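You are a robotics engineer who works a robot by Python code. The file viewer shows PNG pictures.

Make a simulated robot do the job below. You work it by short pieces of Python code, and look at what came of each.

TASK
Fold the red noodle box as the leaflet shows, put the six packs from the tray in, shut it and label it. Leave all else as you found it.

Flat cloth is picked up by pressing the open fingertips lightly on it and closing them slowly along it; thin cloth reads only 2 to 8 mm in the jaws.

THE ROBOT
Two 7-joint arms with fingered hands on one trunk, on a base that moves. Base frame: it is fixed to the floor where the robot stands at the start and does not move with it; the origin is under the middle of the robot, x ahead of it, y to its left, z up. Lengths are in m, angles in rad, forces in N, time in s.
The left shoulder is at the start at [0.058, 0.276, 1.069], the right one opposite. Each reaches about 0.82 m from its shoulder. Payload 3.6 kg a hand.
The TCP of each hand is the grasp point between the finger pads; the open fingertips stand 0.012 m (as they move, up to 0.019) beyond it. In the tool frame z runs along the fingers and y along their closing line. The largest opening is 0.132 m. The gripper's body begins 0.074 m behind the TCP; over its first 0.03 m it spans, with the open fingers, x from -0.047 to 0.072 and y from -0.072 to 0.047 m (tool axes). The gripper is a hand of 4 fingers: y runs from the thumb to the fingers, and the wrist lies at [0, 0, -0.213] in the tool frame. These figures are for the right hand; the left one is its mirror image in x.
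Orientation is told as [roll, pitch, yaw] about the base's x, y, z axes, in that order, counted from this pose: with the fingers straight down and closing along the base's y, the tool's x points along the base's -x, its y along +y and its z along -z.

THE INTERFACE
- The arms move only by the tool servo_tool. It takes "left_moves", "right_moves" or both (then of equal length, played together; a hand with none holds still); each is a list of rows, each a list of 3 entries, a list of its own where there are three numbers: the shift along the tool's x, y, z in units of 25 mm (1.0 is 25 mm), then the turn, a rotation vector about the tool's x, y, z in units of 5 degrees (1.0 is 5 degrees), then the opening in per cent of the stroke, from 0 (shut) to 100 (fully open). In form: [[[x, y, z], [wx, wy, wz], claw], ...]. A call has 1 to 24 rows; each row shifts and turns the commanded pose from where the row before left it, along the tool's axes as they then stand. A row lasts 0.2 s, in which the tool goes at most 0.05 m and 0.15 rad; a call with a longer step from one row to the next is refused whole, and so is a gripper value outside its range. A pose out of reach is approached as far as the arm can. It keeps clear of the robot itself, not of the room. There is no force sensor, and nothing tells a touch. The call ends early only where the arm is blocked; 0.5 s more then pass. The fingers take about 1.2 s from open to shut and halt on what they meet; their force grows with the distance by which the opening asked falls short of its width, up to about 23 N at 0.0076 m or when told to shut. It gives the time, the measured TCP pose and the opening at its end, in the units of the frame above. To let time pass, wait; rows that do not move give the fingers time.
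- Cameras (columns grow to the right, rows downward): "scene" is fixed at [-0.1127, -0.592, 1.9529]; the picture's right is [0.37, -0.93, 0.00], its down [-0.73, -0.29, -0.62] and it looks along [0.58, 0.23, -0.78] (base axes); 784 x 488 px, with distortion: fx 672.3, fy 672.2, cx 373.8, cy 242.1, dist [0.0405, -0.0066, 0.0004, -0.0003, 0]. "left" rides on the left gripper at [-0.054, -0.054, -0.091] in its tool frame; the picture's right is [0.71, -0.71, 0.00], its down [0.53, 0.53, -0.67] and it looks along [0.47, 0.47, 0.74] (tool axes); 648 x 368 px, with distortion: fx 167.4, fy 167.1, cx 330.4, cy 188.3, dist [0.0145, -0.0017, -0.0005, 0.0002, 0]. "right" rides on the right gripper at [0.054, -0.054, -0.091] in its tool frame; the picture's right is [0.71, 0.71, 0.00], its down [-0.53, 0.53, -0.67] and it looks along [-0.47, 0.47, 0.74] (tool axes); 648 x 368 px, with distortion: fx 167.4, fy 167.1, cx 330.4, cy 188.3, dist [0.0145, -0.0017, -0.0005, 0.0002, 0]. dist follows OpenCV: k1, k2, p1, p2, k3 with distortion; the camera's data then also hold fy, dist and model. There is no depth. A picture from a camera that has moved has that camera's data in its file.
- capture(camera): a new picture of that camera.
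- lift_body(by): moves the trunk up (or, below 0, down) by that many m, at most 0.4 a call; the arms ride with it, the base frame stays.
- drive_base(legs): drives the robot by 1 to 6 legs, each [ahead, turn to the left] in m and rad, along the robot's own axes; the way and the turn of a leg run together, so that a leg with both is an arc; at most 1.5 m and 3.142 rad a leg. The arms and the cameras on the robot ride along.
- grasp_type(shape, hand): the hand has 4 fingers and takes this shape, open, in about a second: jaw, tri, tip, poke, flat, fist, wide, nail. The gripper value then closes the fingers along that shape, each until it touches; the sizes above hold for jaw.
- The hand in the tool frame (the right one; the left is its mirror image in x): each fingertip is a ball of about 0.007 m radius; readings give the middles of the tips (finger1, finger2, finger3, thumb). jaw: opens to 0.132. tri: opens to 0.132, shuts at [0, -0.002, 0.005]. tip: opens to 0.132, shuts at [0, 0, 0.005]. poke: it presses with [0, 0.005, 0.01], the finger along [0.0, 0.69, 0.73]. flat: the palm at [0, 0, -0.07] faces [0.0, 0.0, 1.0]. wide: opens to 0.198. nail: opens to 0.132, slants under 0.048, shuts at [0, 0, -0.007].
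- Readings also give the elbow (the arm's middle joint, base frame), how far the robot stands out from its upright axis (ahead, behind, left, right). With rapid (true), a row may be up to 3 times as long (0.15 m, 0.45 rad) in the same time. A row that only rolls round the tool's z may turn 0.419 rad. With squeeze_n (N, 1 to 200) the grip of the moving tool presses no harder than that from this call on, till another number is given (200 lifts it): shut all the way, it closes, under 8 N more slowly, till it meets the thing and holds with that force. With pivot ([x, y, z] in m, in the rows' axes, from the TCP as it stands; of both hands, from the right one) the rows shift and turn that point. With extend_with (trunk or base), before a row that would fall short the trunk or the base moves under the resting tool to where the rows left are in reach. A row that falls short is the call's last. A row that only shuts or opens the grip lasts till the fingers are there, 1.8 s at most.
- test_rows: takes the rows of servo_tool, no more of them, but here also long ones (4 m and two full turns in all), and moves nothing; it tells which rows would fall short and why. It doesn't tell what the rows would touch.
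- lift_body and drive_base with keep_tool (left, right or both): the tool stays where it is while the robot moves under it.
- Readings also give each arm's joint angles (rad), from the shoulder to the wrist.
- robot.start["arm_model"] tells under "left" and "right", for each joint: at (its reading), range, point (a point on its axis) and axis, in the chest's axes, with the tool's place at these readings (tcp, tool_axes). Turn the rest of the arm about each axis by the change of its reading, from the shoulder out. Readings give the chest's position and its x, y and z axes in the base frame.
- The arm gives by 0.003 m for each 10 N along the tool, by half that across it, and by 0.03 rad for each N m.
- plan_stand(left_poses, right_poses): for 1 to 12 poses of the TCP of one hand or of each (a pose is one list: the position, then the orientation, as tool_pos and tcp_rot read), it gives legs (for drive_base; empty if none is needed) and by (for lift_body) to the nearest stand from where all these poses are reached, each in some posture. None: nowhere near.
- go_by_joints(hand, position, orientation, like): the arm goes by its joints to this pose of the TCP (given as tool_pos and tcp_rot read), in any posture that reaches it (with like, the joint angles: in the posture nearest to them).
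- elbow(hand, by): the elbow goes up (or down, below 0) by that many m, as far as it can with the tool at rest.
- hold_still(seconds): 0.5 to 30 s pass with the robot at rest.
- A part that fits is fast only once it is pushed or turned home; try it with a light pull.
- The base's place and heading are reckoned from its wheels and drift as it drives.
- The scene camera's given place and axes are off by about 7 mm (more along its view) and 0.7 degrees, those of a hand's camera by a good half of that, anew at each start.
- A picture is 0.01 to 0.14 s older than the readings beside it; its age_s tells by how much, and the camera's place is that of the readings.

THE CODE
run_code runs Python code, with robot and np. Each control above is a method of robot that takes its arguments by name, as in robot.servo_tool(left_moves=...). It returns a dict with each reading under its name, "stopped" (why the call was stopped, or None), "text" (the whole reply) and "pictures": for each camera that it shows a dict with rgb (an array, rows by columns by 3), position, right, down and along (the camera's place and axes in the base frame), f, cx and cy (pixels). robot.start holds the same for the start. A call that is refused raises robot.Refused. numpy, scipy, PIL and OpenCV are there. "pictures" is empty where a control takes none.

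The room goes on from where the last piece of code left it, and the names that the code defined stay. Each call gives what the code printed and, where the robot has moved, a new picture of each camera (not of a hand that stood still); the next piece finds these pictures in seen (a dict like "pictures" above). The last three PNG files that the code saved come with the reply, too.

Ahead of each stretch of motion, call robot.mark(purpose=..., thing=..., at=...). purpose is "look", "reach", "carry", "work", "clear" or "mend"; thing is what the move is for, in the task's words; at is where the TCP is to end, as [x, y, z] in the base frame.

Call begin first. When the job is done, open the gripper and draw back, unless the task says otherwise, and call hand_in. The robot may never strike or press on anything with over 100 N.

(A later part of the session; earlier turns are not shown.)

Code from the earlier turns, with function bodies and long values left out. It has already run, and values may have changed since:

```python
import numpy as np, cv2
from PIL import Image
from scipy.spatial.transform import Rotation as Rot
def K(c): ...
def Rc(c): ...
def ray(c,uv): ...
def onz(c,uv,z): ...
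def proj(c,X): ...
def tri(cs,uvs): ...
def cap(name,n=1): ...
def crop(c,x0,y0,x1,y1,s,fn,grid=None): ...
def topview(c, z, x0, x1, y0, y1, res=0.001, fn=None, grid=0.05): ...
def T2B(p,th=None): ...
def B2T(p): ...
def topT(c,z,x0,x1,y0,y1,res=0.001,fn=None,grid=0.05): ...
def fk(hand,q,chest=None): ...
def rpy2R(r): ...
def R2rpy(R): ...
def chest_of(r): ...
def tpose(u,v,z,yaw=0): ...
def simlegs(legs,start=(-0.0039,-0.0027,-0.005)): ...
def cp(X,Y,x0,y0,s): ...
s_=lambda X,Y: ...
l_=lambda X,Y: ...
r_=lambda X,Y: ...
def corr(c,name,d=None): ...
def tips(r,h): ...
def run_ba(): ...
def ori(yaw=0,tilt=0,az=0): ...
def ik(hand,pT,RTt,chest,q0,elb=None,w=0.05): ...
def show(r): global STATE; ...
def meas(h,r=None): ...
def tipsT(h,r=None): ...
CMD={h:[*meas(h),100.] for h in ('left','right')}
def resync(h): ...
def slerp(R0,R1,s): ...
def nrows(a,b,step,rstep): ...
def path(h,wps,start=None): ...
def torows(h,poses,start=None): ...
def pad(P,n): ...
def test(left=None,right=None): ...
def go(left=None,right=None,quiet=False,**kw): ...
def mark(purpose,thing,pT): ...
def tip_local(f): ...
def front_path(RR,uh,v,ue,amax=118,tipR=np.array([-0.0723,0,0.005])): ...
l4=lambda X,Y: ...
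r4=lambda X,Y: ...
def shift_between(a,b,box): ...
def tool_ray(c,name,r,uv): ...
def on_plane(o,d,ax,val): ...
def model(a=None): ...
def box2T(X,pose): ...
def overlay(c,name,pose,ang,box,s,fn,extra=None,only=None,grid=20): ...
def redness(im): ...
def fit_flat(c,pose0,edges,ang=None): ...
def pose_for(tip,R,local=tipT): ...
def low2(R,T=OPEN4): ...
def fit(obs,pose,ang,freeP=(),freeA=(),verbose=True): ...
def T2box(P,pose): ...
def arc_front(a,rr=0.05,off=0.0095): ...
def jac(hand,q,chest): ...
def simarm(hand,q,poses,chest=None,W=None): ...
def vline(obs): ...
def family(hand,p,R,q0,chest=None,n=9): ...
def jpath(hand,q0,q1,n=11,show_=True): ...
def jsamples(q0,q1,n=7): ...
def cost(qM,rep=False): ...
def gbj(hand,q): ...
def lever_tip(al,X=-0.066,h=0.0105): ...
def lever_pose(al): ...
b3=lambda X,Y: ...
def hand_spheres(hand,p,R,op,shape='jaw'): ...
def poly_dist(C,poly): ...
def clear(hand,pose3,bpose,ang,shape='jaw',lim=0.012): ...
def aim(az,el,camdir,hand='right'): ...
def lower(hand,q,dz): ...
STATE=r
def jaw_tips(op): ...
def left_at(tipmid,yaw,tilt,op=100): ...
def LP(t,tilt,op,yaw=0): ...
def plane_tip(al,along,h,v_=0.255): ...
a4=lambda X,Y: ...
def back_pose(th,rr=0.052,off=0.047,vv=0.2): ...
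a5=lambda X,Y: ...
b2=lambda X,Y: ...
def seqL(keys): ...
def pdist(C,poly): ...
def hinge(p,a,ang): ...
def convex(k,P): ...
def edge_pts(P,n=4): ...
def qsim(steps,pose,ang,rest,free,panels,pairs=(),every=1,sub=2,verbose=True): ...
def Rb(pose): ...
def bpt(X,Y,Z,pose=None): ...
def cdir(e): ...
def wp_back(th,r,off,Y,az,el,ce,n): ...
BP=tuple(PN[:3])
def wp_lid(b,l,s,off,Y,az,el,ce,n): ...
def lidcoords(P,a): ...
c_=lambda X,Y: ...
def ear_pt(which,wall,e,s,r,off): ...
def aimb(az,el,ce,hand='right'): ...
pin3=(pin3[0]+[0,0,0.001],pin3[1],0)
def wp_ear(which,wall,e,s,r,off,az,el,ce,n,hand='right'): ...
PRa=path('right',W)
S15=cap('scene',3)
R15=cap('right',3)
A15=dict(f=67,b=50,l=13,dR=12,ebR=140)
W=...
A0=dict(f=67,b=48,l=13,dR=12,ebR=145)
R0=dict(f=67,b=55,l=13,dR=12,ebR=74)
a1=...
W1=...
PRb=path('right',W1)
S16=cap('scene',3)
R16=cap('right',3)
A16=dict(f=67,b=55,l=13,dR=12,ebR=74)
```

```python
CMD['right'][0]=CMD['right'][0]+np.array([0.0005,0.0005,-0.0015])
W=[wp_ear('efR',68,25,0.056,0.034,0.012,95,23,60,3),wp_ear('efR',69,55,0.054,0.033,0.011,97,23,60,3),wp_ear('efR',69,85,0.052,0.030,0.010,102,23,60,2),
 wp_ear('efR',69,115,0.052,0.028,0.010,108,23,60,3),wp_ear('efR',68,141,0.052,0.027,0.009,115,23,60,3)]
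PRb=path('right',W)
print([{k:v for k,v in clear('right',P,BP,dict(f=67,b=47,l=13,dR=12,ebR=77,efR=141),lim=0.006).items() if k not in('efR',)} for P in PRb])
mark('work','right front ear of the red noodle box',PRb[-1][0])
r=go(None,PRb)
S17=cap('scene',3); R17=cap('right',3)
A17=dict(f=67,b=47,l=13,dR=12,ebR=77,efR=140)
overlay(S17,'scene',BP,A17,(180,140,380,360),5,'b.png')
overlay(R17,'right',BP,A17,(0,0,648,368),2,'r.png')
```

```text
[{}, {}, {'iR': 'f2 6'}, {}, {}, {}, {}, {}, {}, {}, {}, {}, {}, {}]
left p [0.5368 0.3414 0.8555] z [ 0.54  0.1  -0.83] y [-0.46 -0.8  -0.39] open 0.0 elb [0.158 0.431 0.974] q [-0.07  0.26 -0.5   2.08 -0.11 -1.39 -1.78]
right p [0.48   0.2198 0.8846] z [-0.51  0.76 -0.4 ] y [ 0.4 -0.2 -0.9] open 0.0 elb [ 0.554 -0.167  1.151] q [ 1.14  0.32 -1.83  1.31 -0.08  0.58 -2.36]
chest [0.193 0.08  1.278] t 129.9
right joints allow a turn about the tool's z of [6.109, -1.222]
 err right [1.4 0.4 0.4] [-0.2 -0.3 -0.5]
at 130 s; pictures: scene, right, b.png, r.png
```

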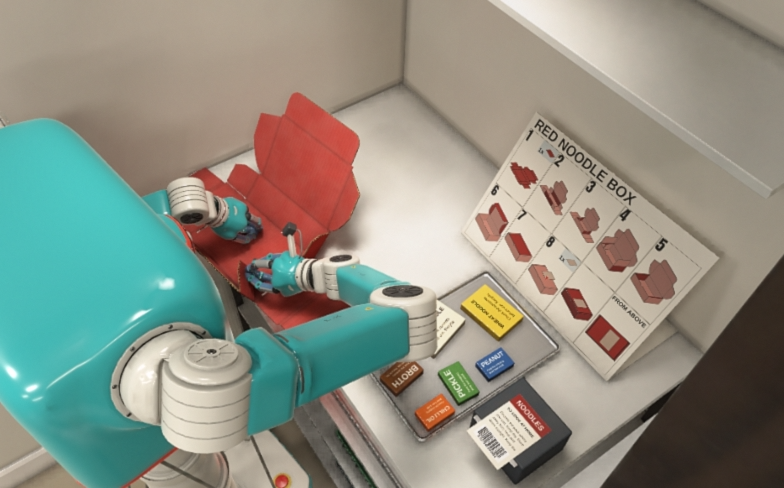

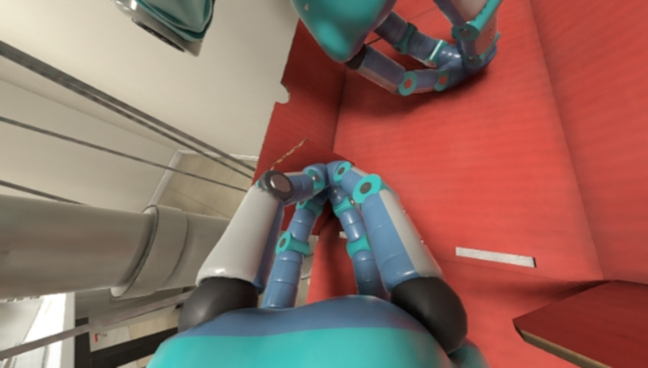

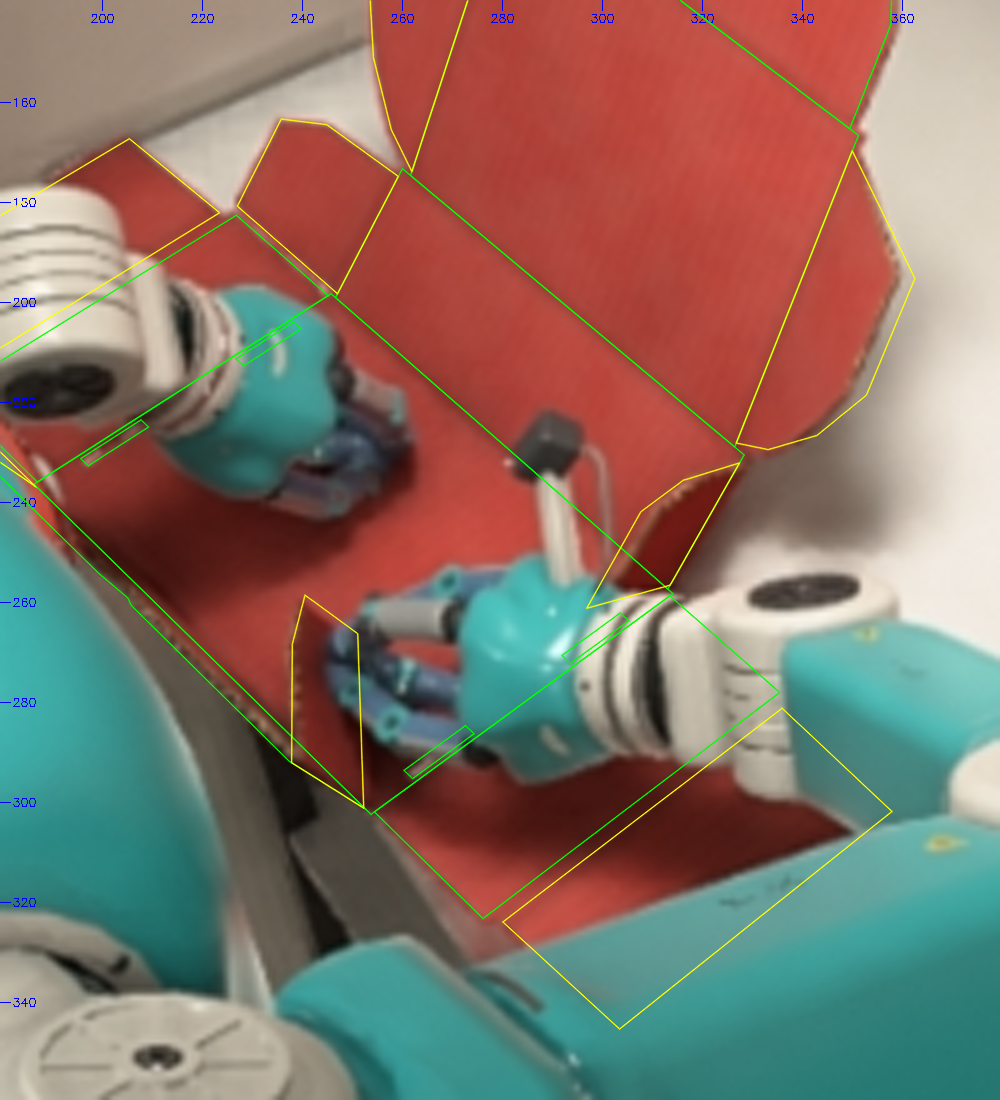

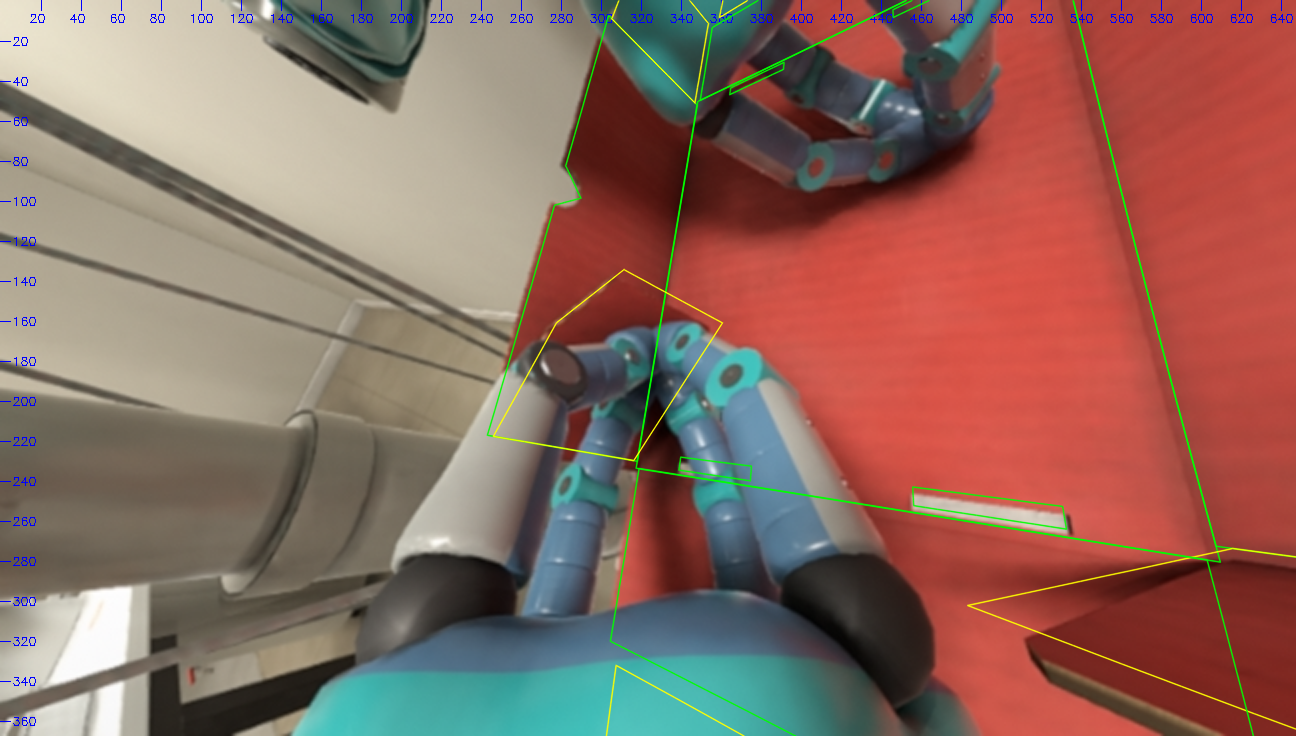

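```python
def side_pt(sy,th,r,off,X):
    t=np.radians(th); return np.array([X,sy*(0.116+r*np.cos(t)+off*np.sin(t)),r*np.sin(t)-off*np.cos(t)])
def aimu(az,el,hand='right',lean=0):
    """camera on top (two fingers up, two down), box-frame azimuth"""
    R=aim(az+BP[2],el,(0,0,1),hand); return R@Rot.from_euler('z',lean,degrees=True).as_matrix()
def wtip(p,R,n,op=0): return (bpt(*p)-R[:,2]*0.005,R,op,n)
W1=[wtip((-0.03,-0.125,0.05),aimb(106,23,62),2),wtip((-0.04,-0.175,0.052),aimb(92,22,70),3),wtip((-0.095,-0.19,0.042),aimu(68,20),4),wtip((-0.112,-0.19,0.0),aimu(56,16),2),wtip((-0.10,-0.185,-0.048),aimu(50,12),3),wtip((-0.063,-0.162,-0.052),aimu(48,12),2)]
P1=path('right',W1)
W2=[wtip((-0.063,-0.162,-0.01),aimu(48,12),3),wtip((-0.060,-0.164,0.022),aimu(52,12),3),wtip((-0.045,-0.163,0.038),aimu(64,14),3),wtip(side_pt(-1,68,0.054,0.009,-0.028),aimu(76,15),3),wtip(side_pt(-1,96,0.052,0.009,-0.015),aimu(84,15),3)]
P2=path('right',W2,start=list(P1[-1]))
A0=dict(f=67,b=47,l=13,dR=12,ebR=70,efR=140); R0=dict(f=67,b=47,l=13,dR=12,ebR=70,efR=70)
Aflat=dict(A0,efR=70)
for P,(q,e) in list(zip(P1+P2,simarm('right',STATE['right_joint angles'],P1+P2))): print(T2box(P[0],BP).round(3),q.round(2),e.round(2),clear('right',P,BP,Aflat,lim=0.009))
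a1,r1,lg=qsim([[('right',P,'jaw')] for P in P1[-1:]+P2],BP,Aflat,R0,['oR','iR','ebR','f','efR'],['oR','iR','ebR','efR'],pairs=[('efR','oR'),('ebR','oR')])
test(None,P1+P2)
```

```text
[-0.039 -0.106  0.047] [ 1.11  0.41 -1.81  1.38 -0.07  0.54 -2.38] [ 0.55 -0.2   1.15] {'efR': 'f2 -10'}
[-0.029 -0.129  0.052] [ 1.09  0.5  -1.78  1.47 -0.07  0.48 -2.41] [ 0.55 -0.23  1.16] {'efR': 'f3 -8'}
[-0.032 -0.146  0.053] [ 1.03  0.58 -1.75  1.57 -0.08  0.39 -2.48] [ 0.55 -0.25  1.15] {'efR': 'f1 -7'}
[-0.036 -0.163  0.053] [ 0.96  0.66 -1.7   1.66 -0.09  0.3  -2.54] [ 0.53 -0.28  1.14] {}
[-0.04  -0.18   0.054] [ 0.88  0.73 -1.64  1.74 -0.12  0.24 -2.61] [ 0.52 -0.31  1.13] {}
[-0.054 -0.183  0.051] [ 0.76  0.76 -1.58  1.84 -0.17  0.08 -2.71] [ 0.49 -0.33  1.12] {}
[-0.068 -0.187  0.049] [ 0.63  0.78 -1.51  1.93 -0.24 -0.04 -2.8 ] [ 0.46 -0.35  1.09] {}
[-0.083 -0.191  0.046] [ 0.47  0.78 -1.43  1.99 -0.34 -0.14 -2.88] [ 0.43 -0.36  1.07] {}
[-0.097 -0.194  0.044] [ 0.31  0.76 -1.35  2.03 -0.46 -0.21 -2.96] [ 0.38 -0.37  1.05] {}
[-0.106 -0.194  0.023] [ 0.08  0.67 -1.2   1.96 -0.6  -0.16 -2.98] [ 0.32 -0.36  1.02] {}
[-0.115 -0.194  0.001] [-0.15  0.54 -1.04  1.87 -0.75 -0.05 -3.02] [ 0.24 -0.34  1.  ] {}
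[-0.111 -0.192 -0.015] [-0.23  0.45 -0.93  1.78 -0.81  0.06 -3.05] [ 0.21 -0.32  0.99] {}
[-0.107 -0.19  -0.031] [-0.3   0.34 -0.83  1.68 -0.84  0.18 -3.11] [ 0.19 -0.29  0.99] {}
[-0.103 -0.189 -0.047] [-0.35  0.24 -0.73  1.57 -0.85  0.29 -3.19] [ 0.17 -0.26  0.98] {}
[-0.085 -0.177 -0.049] [-0.31  0.19 -0.73  1.52 -0.85  0.27 -3.19] [ 0.18 -0.25  0.98] {'iR': 'f1 8'}
[-0.066 -0.166 -0.051] [-0.27  0.14 -0.72  1.47 -0.85  0.25 -3.2 ] [ 0.19 -0.23  0.97] {'iR': 'f1 6'}
[-0.066 -0.166 -0.037] [-0.26  0.18 -0.76  1.54 -0.85  0.19 -3.16] [ 0.2  -0.24  0.97] {'oR': 'f1 4', 'iR': 'f1 -7'}
[-0.066 -0.166 -0.023] [-0.25  0.22 -0.8   1.61 -0.85  0.13 -3.12] [ 0.2  -0.25  0.98] {'oR': 'f1 -7', 'iR': 'f1 -7'}
[-0.066 -0.166 -0.009] [-0.23  0.27 -0.85  1.67 -0.84  0.06 -3.08] [ 0.21 -0.26  0.98] {'oR': 'f1 -7', 'iR': 'f1 2'}
[-0.065 -0.166  0.002] [-0.18  0.32 -0.9   1.72 -0.82  0.01 -3.05] [ 0.22 -0.28  0.98] {'oR': 'f2 -4', 'iR': 'f2 1'}
[-0.064 -0.167  0.012] [-0.13  0.37 -0.94  1.77 -0.79 -0.04 -3.02] [ 0.24 -0.29  0.98] {'oR': 'f2 -9', 'iR': 'f2 -8'}
[-0.063 -0.168  0.023] [-0.08  0.42 -0.99  1.81 -0.76 -0.08 -2.99] [ 0.26 -0.3   0.98] {'oR': 'f2 1', 'iR': 'f2 -7'}
[-0.058 -0.168  0.028] [ 0.03  0.49 -1.06  1.83 -0.7  -0.1  -2.95] [ 0.3  -0.32  0.99] {'oR': 'f3 5', 'iR': 'f2 -1', 'table': 'f2 1'}
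[-0.052 -0.168  0.034] [ 0.14  0.55 -1.13  1.83 -0.64 -0.1  -2.92] [ 0.33 -0.32  1.  ] {'iR': 'f2 4', 'table': 'f2 7'}
[-0.047 -0.167  0.039] [ 0.24  0.6  -1.19  1.84 -0.58 -0.08 -2.89] [ 0.37 -0.33  1.02] {}
[-0.041 -0.161  0.042] [ 0.34  0.61 -1.24  1.81 -0.54 -0.04 -2.86] [ 0.39 -0.33  1.03] {}
[-0.035 -0.155  0.045] [ 0.43  0.61 -1.28  1.78 -0.51  0.01 -2.84] [ 0.42 -0.32  1.04] {'efR': 'f1 5'}
[-0.029 -0.149  0.048] [ 0.51  0.61 -1.32  1.74 -0.48  0.06 -2.81] [ 0.44 -0.31  1.05] {'efR': 'f4 -2'}
[-0.025 -0.141  0.05 ] [ 0.56  0.6  -1.35  1.7  -0.47  0.11 -2.79] [ 0.45 -0.3   1.06] {'efR': 'f4 -8'}
[-0.02  -0.133  0.052] [ 0.61  0.57 -1.37  1.66 -0.46  0.15 -2.78] [ 0.46 -0.29  1.06] {'efR': 'f4 -9'}
[-0.016 -0.124  0.054] [ 0.66  0.55 -1.39  1.61 -0.45  0.2  -2.76] [ 0.48 -0.28  1.07] {'efR': 'f3 -10'}
0 {'oR': 0, 'iR': 0, 'ebR': 70, 'f': 67, 'efR': 70} []
1 {'oR': 4, 'iR': 2, 'ebR': 70, 'f': 67, 'efR': 70} ['iR/r:f1']
2 {'oR': 13, 'iR': 4, 'ebR': 70, 'f': 67, 'efR': 70} ['iR/r:f1']
3 {'oR': 21, 'iR': 7, 'ebR': 70, 'f': 67, 'efR': 70} ['oR/r:f4', 'iR/r:f1']
4 {'oR': 32, 'iR': 0, 'ebR': 70, 'f': 67, 'efR': 70} ['oR/r:f4']
5 {'oR': 42, 'iR': 0, 'ebR': 70, 'f': 67, 'efR': 70} ['oR/r:f4']
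6 {'oR': 49, 'iR': 0, 'ebR': 70, 'f': 67, 'efR': 70} ['oR/r:f4']
7 {'oR': 52, 'iR': 0, 'ebR': 70, 'f': 67, 'efR': 72} ['oR/r:f4']
8 {'oR': 54, 'iR': 4, 'ebR': 70, 'f': 67, 'efR': 73} ['oR/r:f4', 'iR/r:f4']
9 {'oR': 56, 'iR': 5, 'ebR': 70, 'f': 66, 'efR': 74} ['iR/r:f4']
10 {'oR': 60, 'iR': 4, 'ebR': 70, 'f': 66, 'efR': 76} ['iR/r:f4']
11 {'oR': 65, 'iR': 1, 'ebR': 71, 'f': 66, 'efR': 78} ['oR/r:f4', 'iR/r:f4']
12 {'oR': 71, 'iR': 0, 'ebR': 76, 'f': 66, 'efR': 81} ['oR/r:f4']
13 {'oR': 80, 'iR': 0, 'ebR': 82, 'f': 66, 'efR': 85} ['oR/r:f4']
14 {'oR': 88, 'iR': 0, 'ebR': 88, 'f': 67, 'efR': 89} ['oR/r:f4']
15 {'oR': 96, 'iR': 0, 'ebR': 95, 'f': 66, 'efR': 100} ['oR/r:f4']
right 31 every row is in reach
right
at 130 s; pictures: scene
```

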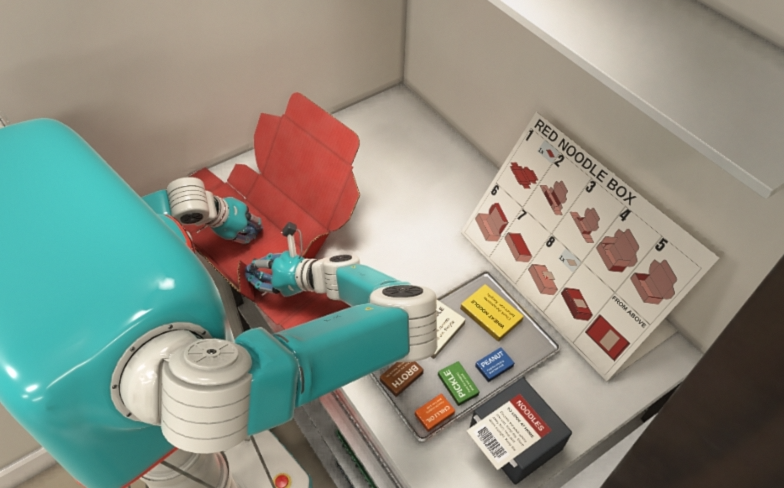

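```python
def aimu(az,el,lam=0,hand='right'):
    a=np.radians(az+BP[2]); l=np.radians(lam); z=np.array([np.cos(a)*np.cos(np.radians(el)),np.sin(a)*np.cos(np.radians(el)),-np.sin(np.radians(el))])
    rt=np.array([np.sin(a),-np.cos(a),0]); up=np.cross(rt,z)
    return aim(az+BP[2],el,up*np.cos(l)+rt*np.sin(l),hand)
W1=[wtip((-0.028,-0.125,0.05),aimu(106,23,28),2),wtip((-0.035,-0.175,0.052),aimu(92,22,26),3),wtip((-0.098,-0.188,0.042),aimu(68,20,22),4),wtip((-0.114,-0.186,0.0),aimu(56,17,20),2),wtip((-0.104,-0.182,-0.042),aimu(48,14,20),3),wtip((-0.065,-0.162,-0.046),aimu(46,14,20),2)]
P1=path('right',W1)
W2=[wtip((-0.065,-0.162,-0.01),aimu(46,14,20),3),wtip((-0.062,-0.164,0.024),aimu(48,14,18),3),wtip((-0.050,-0.163,0.041),aimu(60,15,14),3),wtip(side_pt(-1,68,0.054,0.009,-0.03),aimu(75,15,10),3),wtip(side_pt(-1,99,0.052,0.009,-0.015),aimu(84,15,10),3)]
P2=path('right',W2,start=list(P1[-1]))
for P,(q,e) in list(zip(P1+P2,simarm('right',STATE['right_joint angles'],P1+P2)))[5:]: print(T2box(P[0],BP).round(3),q.round(2),e.round(2),clear('right',P,BP,Aflat,lim=0.009))
a1,r1,lg=qsim([[('right',P,'jaw')] for P in P1[-1:]+P2],BP,Aflat,R0,['oR','iR','ebR','f','efR'],['oR','iR','ebR','efR'],pairs=[('efR','oR'),('ebR','oR')])
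test(None,P1)
```

```text
[-0.051 -0.183  0.051] [ 0.76  0.76 -1.58  1.83 -0.09  0.1  -2.63] [ 0.49 -0.33  1.11] {}
[-0.067 -0.186  0.049] [ 0.61  0.77 -1.49  1.91 -0.13 -0.02 -2.69] [ 0.46 -0.35  1.09] {}
[-0.084 -0.189  0.046] [ 0.44  0.77 -1.39  1.98 -0.19 -0.12 -2.75] [ 0.42 -0.36  1.06] {}
[-0.1   -0.192  0.044] [ 0.26  0.75 -1.3   2.03 -0.28 -0.2  -2.79] [ 0.37 -0.37  1.04] {}
[-0.108 -0.191  0.023] [ 0.06  0.66 -1.18  1.97 -0.41 -0.17 -2.83] [ 0.31 -0.36  1.02] {}
[-0.117 -0.19   0.001] [-0.14  0.54 -1.05  1.88 -0.54 -0.09 -2.88] [ 0.24 -0.34  1.  ] {}
[-0.114 -0.189 -0.013] [-0.22  0.46 -0.97  1.8  -0.59 -0.01 -2.91] [ 0.22 -0.32  0.99] {}
[-0.11  -0.187 -0.027] [-0.29  0.37 -0.89  1.72 -0.63  0.07 -2.94] [ 0.19 -0.3   0.99] {}
[-0.107 -0.186 -0.041] [-0.34  0.28 -0.81  1.63 -0.66  0.16 -2.99] [ 0.17 -0.27  0.99] {}
[-0.088 -0.176 -0.043] [-0.3   0.23 -0.8   1.59 -0.66  0.14 -2.99] [ 0.18 -0.26  0.98] {}
[-0.068 -0.165 -0.045] [-0.26  0.18 -0.79  1.54 -0.66  0.12 -2.99] [ 0.2  -0.24  0.97] {'oR': 'f4 6', 'iR': 'f1 8'}
[-0.068 -0.165 -0.033] [-0.26  0.21 -0.82  1.6  -0.65  0.07 -2.97] [ 0.2  -0.25  0.98] {'oR': 'f4 -1', 'iR': 'f1 -3'}
[-0.068 -0.165 -0.021] [-0.25  0.24 -0.85  1.65 -0.64  0.02 -2.95] [ 0.2  -0.26  0.98] {'oR': 'f4 -9', 'iR': 'f1 -9'}
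[-0.068 -0.165 -0.009] [-0.23  0.27 -0.87  1.71 -0.63 -0.03 -2.94] [ 0.21 -0.27  0.98] {'oR': 'f1 -9', 'iR': 'f1 -5'}
[-0.067 -0.166  0.003] [-0.21  0.31 -0.9   1.75 -0.62 -0.07 -2.93] [ 0.22 -0.28  0.98] {'oR': 'f3 -7', 'iR': 'f1 4'}
[-0.066 -0.167  0.014] [-0.17  0.35 -0.94  1.8  -0.6  -0.12 -2.92] [ 0.23 -0.28  0.98] {'oR': 'f2 -9', 'iR': 'f2 -6'}
[-0.065 -0.168  0.025] [-0.14  0.38 -0.96  1.85 -0.58 -0.16 -2.92] [ 0.24 -0.29  0.98] {'oR': 'f2 -0', 'iR': 'f2 -6'}
[-0.061 -0.167  0.031] [-0.04  0.45 -1.03  1.87 -0.52 -0.18 -2.9 ] [ 0.27 -0.31  0.99] {'oR': 'f2 5', 'iR': 'f2 -4'}
[-0.057 -0.167  0.037] [ 0.06  0.52 -1.09  1.88 -0.46 -0.18 -2.88] [ 0.31 -0.32  1.  ] {'iR': 'f2 2'}
[-0.052 -0.167  0.042] [ 0.17  0.57 -1.15  1.89 -0.41 -0.17 -2.87] [ 0.34 -0.33  1.01] {'iR': 'f2 8'}
[-0.045 -0.161  0.044] [ 0.28  0.6  -1.21  1.85 -0.36 -0.11 -2.86] [ 0.38 -0.33  1.02] {}
[-0.038 -0.155  0.046] [ 0.39  0.61 -1.27  1.81 -0.33 -0.04 -2.84] [ 0.41 -0.32  1.03] {'efR': 'f4 6'}
[-0.031 -0.149  0.048] [ 0.5   0.61 -1.33  1.75 -0.3   0.04 -2.82] [ 0.44 -0.31  1.05] {'efR': 'f4 -2'}
[-0.026 -0.14   0.05 ] [ 0.57  0.6  -1.37  1.71 -0.28  0.08 -2.8 ] [ 0.45 -0.3   1.06] {'efR': 'f3 -8'}
[-0.021 -0.131  0.052] [ 0.63  0.58 -1.4   1.66 -0.27  0.13 -2.78] [ 0.47 -0.29  1.06] {'efR': 'f3 -7'}
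[-0.016 -0.122  0.054] [ 0.69  0.55 -1.43  1.61 -0.26  0.19 -2.75] [ 0.48 -0.28  1.07] {'efR': 'f3 -8'}
0 {'oR': 0, 'iR': 0, 'ebR': 70, 'f': 67, 'efR': 70} []
1 {'oR': 2, 'iR': 0, 'ebR': 70, 'f': 67, 'efR': 70} ['oR/r:f4']
2 {'oR': 16, 'iR': 0, 'ebR': 70, 'f': 67, 'efR': 70} ['oR/r:f4']
3 {'oR': 28, 'iR': 0, 'ebR': 70, 'f': 67, 'efR': 70} ['oR/r:f4']
4 {'oR': 39, 'iR': 0, 'ebR': 70, 'f': 67, 'efR': 70} ['oR/r:f4']
5 {'oR': 46, 'iR': 0, 'ebR': 70, 'f': 67, 'efR': 70} ['oR/r:f4']
6 {'oR': 52, 'iR': 0, 'ebR': 70, 'f': 67, 'efR': 72} ['oR/r:f4']
7 {'oR': 54, 'iR': 4, 'ebR': 70, 'f': 67, 'efR': 73} ['oR/r:f4', 'iR/r:f4']
8 {'oR': 56, 'iR': 8, 'ebR': 70, 'f': 66, 'efR': 74} ['iR/r:f4']
9 {'oR': 58, 'iR': 7, 'ebR': 70, 'f': 66, 'efR': 75} ['iR/r:f4']
10 {'oR': 62, 'iR': 5, 'ebR': 70, 'f': 66, 'efR': 77} ['iR/r:f4']
11 {'oR': 66, 'iR': 4, 'ebR': 72, 'f': 66, 'efR': 79} ['oR/r:f4', 'iR/r:f4']
12 {'oR': 71, 'iR': 0, 'ebR': 76, 'f': 66, 'efR': 81} ['oR/r:f4']
13 {'oR': 81, 'iR': 0, 'ebR': 83, 'f': 66, 'efR': 85} ['oR/r:f4']
14 {'oR': 90, 'iR': 0, 'ebR': 90, 'f': 67, 'efR': 90} ['oR/r:f4']
15 {'oR': 99, 'iR': 0, 'ebR': 97, 'f': 68, 'efR': 97} ['oR/r:f4']
right 16 every row is in reach
right
at 130 s; pictures: scene
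```

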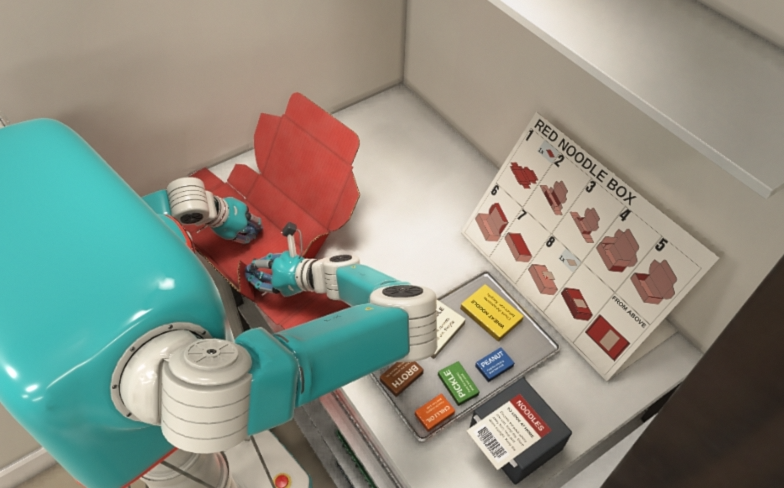

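```python
W1=[wtip((-0.028,-0.125,0.05),aimu(106,23,29),2),wtip((-0.035,-0.175,0.052),aimu(92,22,28),3),wtip((-0.098,-0.188,0.042),aimu(68,20,27),4),wtip((-0.116,-0.186,0.0),aimu(56,17,27),2),wtip((-0.106,-0.182,-0.040),aimu(48,14,27),3),wtip((-0.065,-0.162,-0.043),aimu(46,14,27),2)]
P1=path('right',W1)
mark('reach','right side wall of the red noodle box',P1[-1][0])
r=go(None,P1)
S18=cap('scene',3); R18=cap('right',3)
overlay(S18,'scene',BP,Aflat,(180,140,380,400),4,'b.png')
overlay(R18,'right',BP,Aflat,(0,0,648,368),2,'r.png')
```

```text
left p [0.5368 0.3414 0.8555] z [ 0.54  0.09 -0.84] y [-0.46 -0.8  -0.39] open 0.0 elb [0.162 0.43  0.973] q [-0.07  0.26 -0.5   2.08 -0.1  -1.4  -1.79]
right p [0.475  0.1345 0.8007] z [ 0.55  0.8  -0.24] y [ 0.13 -0.36 -0.92] open 0.0 elb [ 0.185 -0.237  0.975] q [-0.29  0.16 -0.75  1.56 -0.93  0.15 -2.63]
chest [0.193 0.08  1.277] t 133.6
right joints allow a turn about the tool's z of [6.283, -0.698]
 err right [1.3 0.1 0.2] [ 0.2 -0.1 -0.1]
at 134 s; pictures: scene, right, b.png, r.png
```

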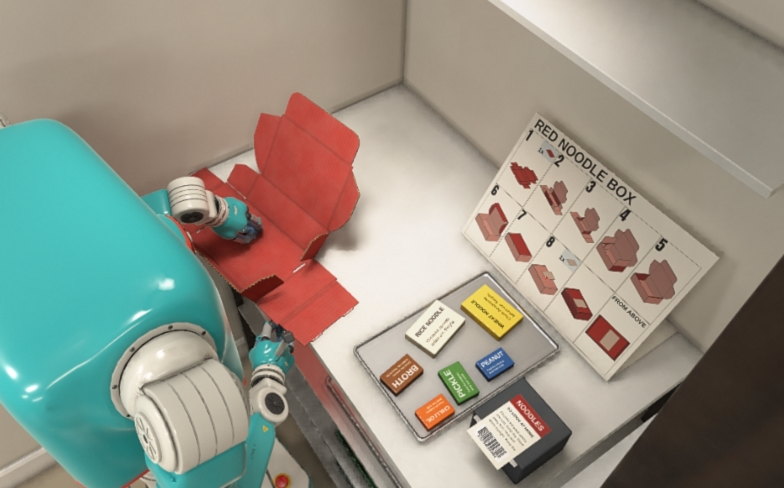

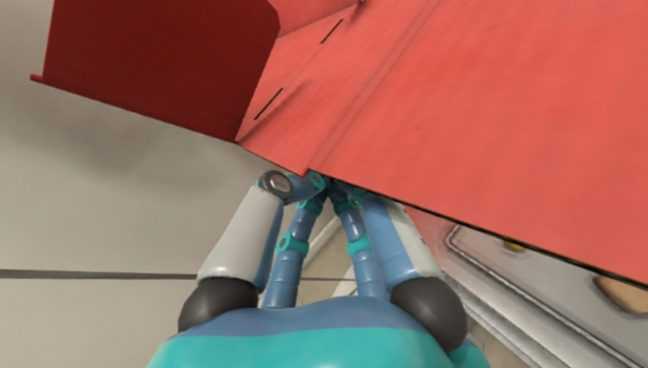

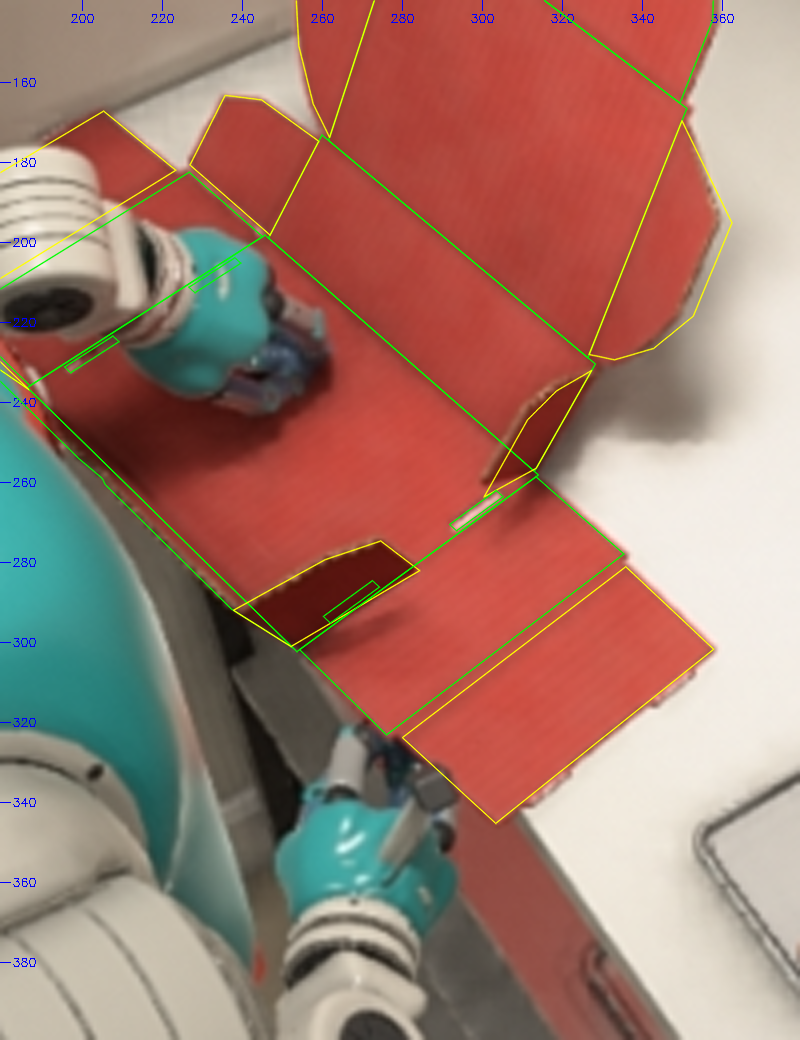

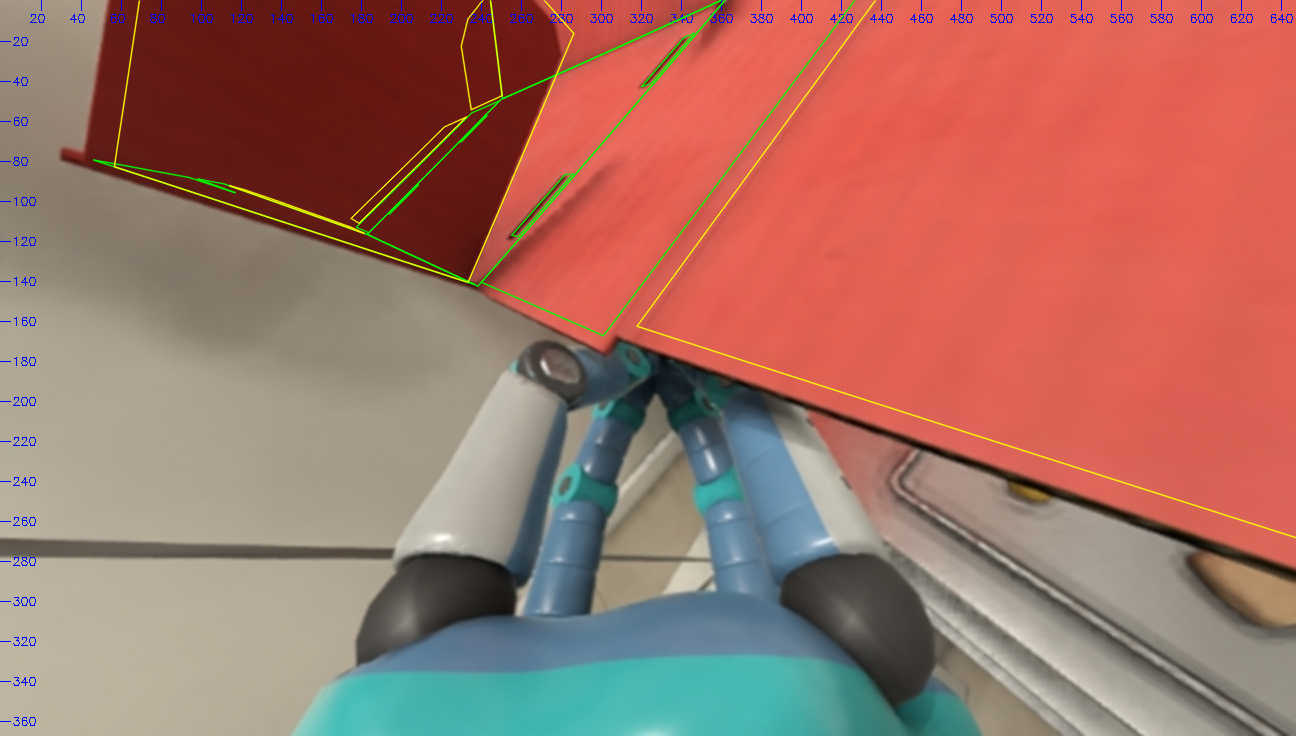

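```python
W2=[wtip((-0.065,-0.162,-0.01),aimu(46,14,27),3),wtip((-0.062,-0.164,0.025),aimu(48,14,24),3),wtip((-0.050,-0.163,0.042),aimu(60,15,18),3)]
P2=path('right',W2)
mark('work','right side wall of the red noodle box',P2[-1][0])
r=go(None,P2)
S19=cap('scene',3); R19=cap('right',3)
A19=dict(Aflat,oR=58,iR=7,efR=75)
overlay(S19,'scene',BP,A19,(180,140,380,400),4,'b.png')
overlay(R19,'right',BP,A19,(0,0,648,368),2,'r.png')
```

```text
left p [0.5401 0.3405 0.8556] z [ 0.54  0.09 -0.84] y [-0.46 -0.8  -0.39] open 0.0 elb [0.161 0.427 0.973] q [-0.06  0.26 -0.5   2.08 -0.11 -1.4  -1.78]
right p [0.4897 0.1346 0.8852] z [ 0.34  0.9  -0.25] y [ 0.35 -0.37 -0.86] open 0.0 elb [ 0.353 -0.331  1.012] q [ 0.2   0.59 -1.2   1.9  -0.66 -0.2  -2.53]
chest [0.194 0.08  1.277] t 135.8
right joints allow a turn about the tool's z of [5.585, -1.745]
 err right [-0.  -0.7 -0.4] [ 0.4 -0.6 -0.3]
at 136 s; pictures: scene, right, b.png, r.png
```

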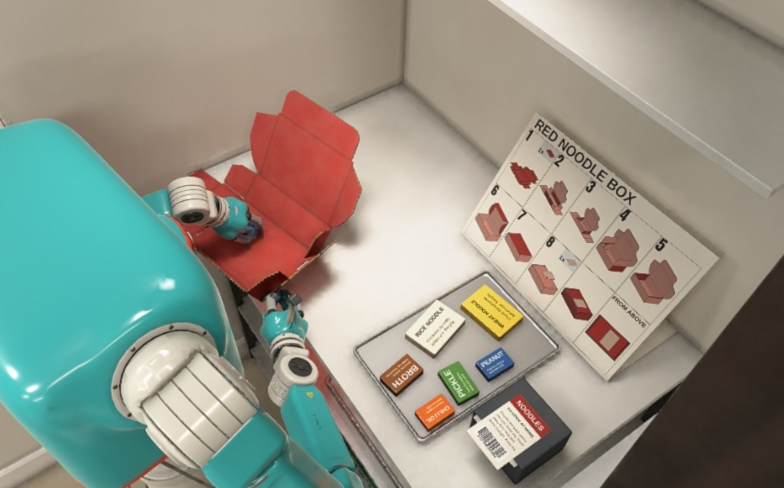

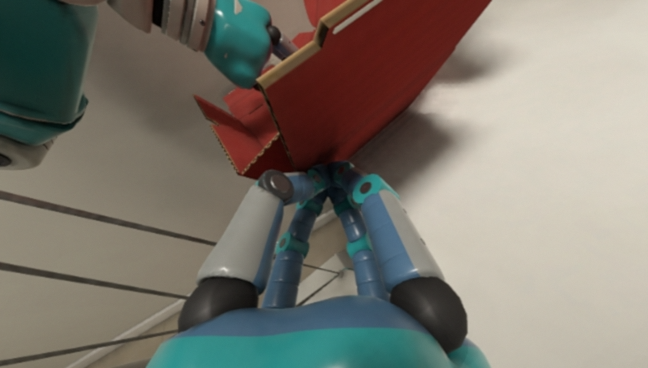

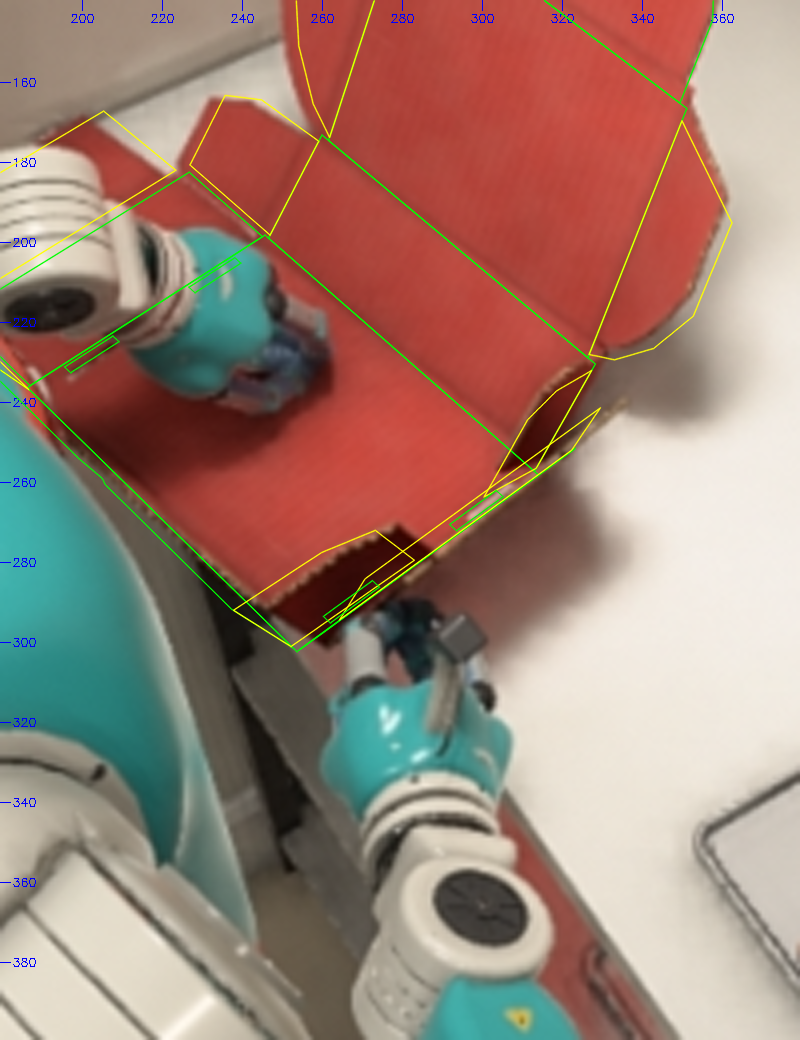

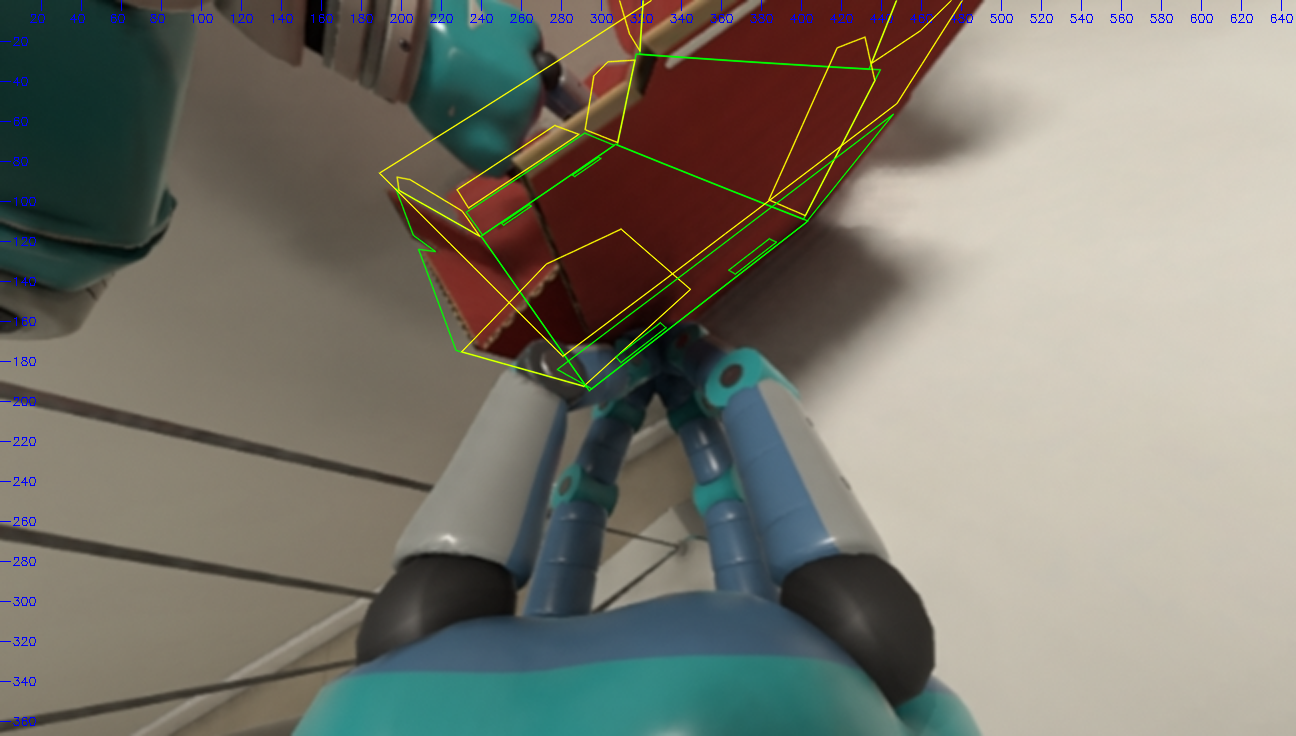

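```python
crop(S19,170,140,370,340,6,'a.png',grid=20)
Image.fromarray(R19['rgb'][0:260,170:520]).resize((1400,1040),Image.LANCZOS).save('r.png')
```

```text
at 136 s; pictures: a.png, r.png
```

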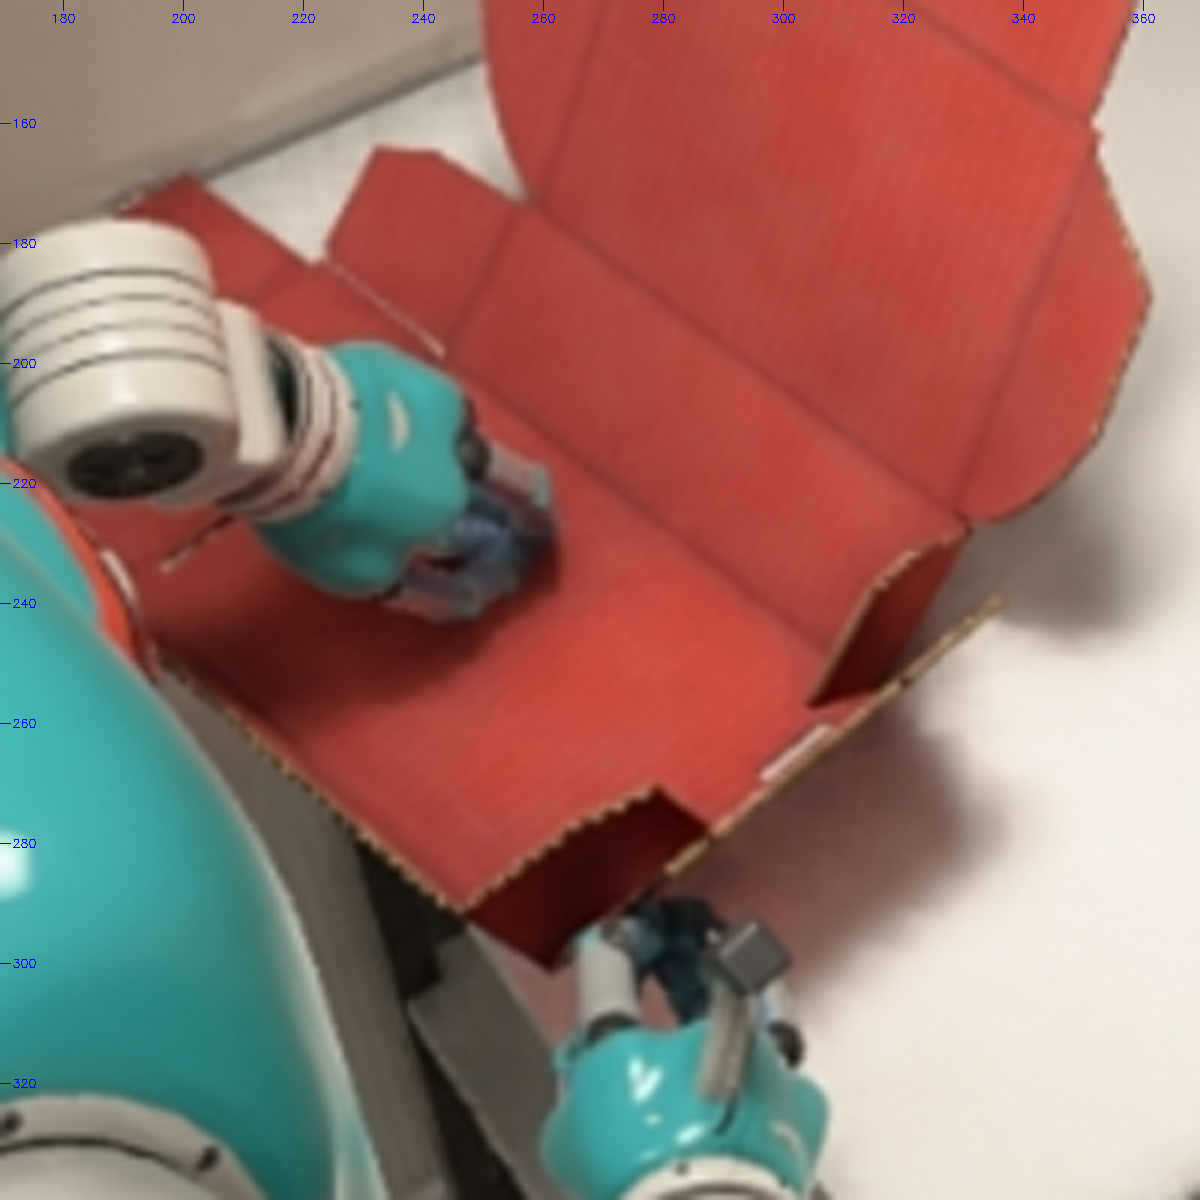

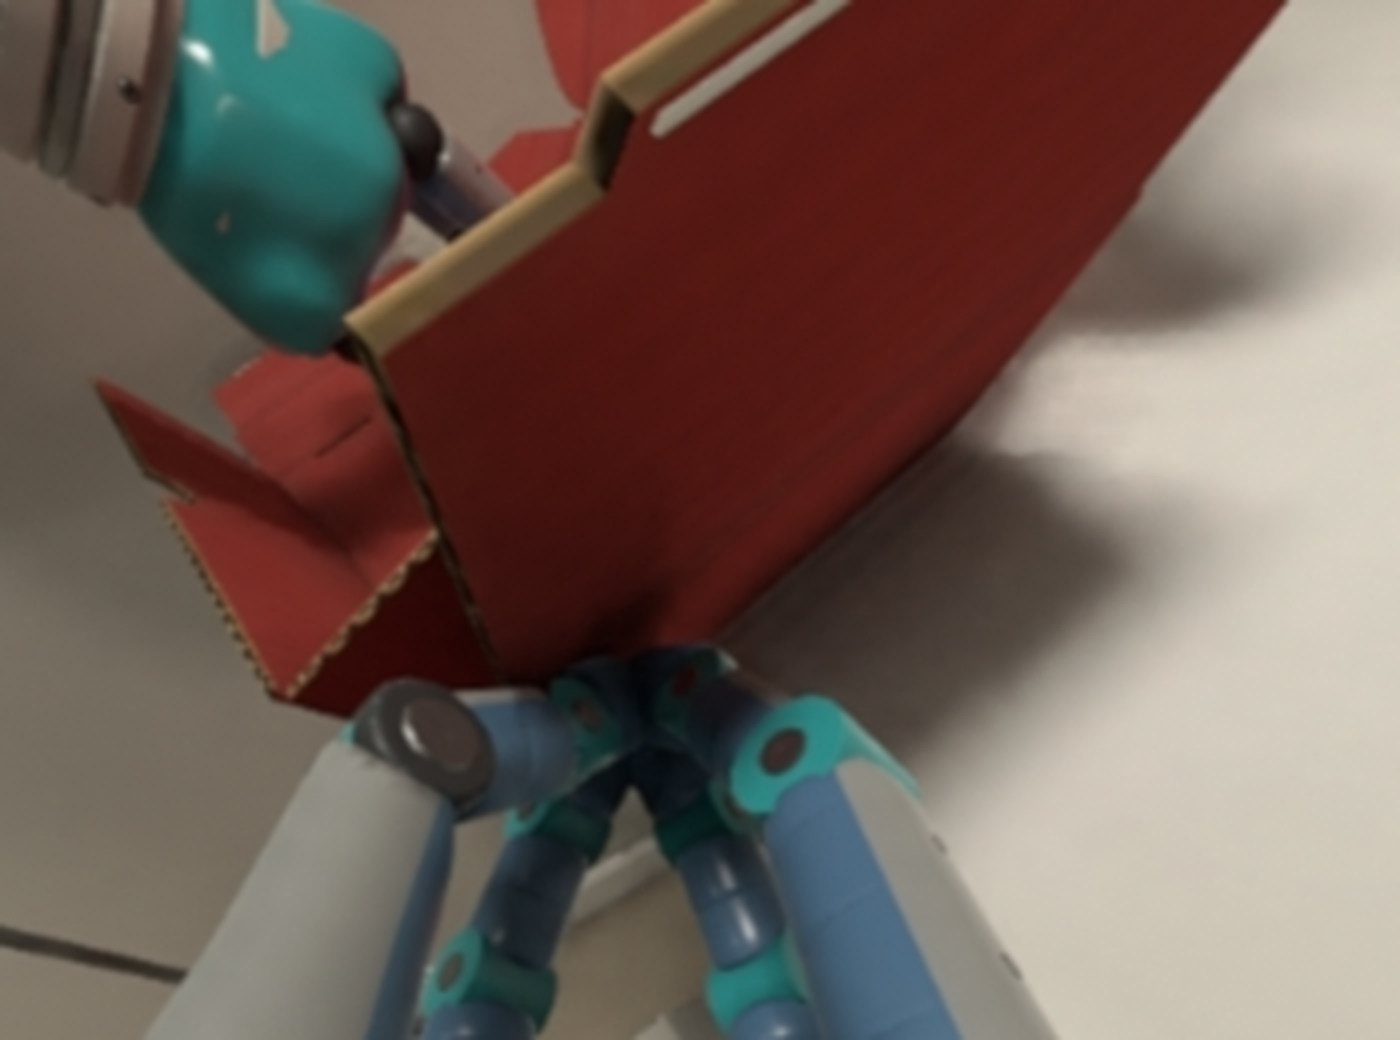

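```python
c_=lambda X,Y: cp(X,Y,170,140,6); r_=lambda X,Y: cp(X,Y,170,0,4)
obs=[(S19,'scene','ebL',2,c_(377,146)),(S19,'scene','ebL',3,c_(440,151)),(S19,'scene','ebL',1,c_(325,248)),(S19,'scene','iL',2,c_(186,173)),(S19,'scene','l',1,c_(1101,131)),(S19,'scene','b',1,c_(972,524)),
(S19,'scene','sRa',2,c_(833,734)),(S19,'scene','sRa',3,c_(766,781)),(S19,'scene','sLb',2,c_(160,568)),(S19,'scene','efR',2,c_(657,787)),(S19,'scene','f',1,c_(461,913)),(S19,'scene','ebR',1,c_(806,707)),
(S19,'scene','iR',2,c_(1001,601)),(S19,'scene','iR',1,c_(666,872)),(R19,'right','iR',1,r_(347,319)),(R19,'right','iR',('e',0),r_(470,600)),(R19,'right','f',1,r_(280,697))]
PN,AN=fit(obs,BP+(0,0),A19,freeP=(0,1,2),freeA=('b','l','f','efR','ebR','oR','iR'))
BP=tuple(PN[:3]); print(T2box(meas('right')[0],BP).round(3),T2box(tipsT('left'),BP).mean(0).round(3))
print(clear('right',(*meas('right'),0),BP,AN))
```

```text
pose [ 0.516   0.3063 12.6179  0.      0.    ] {'b': 42.9, 'l': 16.2, 'f': 67.8, 'efR': 74.7, 'ebR': 74.0, 'oR': 61.1, 'iR': -3.5} res 1.6
[-0.063 -0.162  0.043] [0.034 0.027 0.009]
{'oR': 'f4 1', 'iR': 'f4 -2', 'table': 'f2 10'}
at 136 s; pictures: none, as the robot has not moved
```

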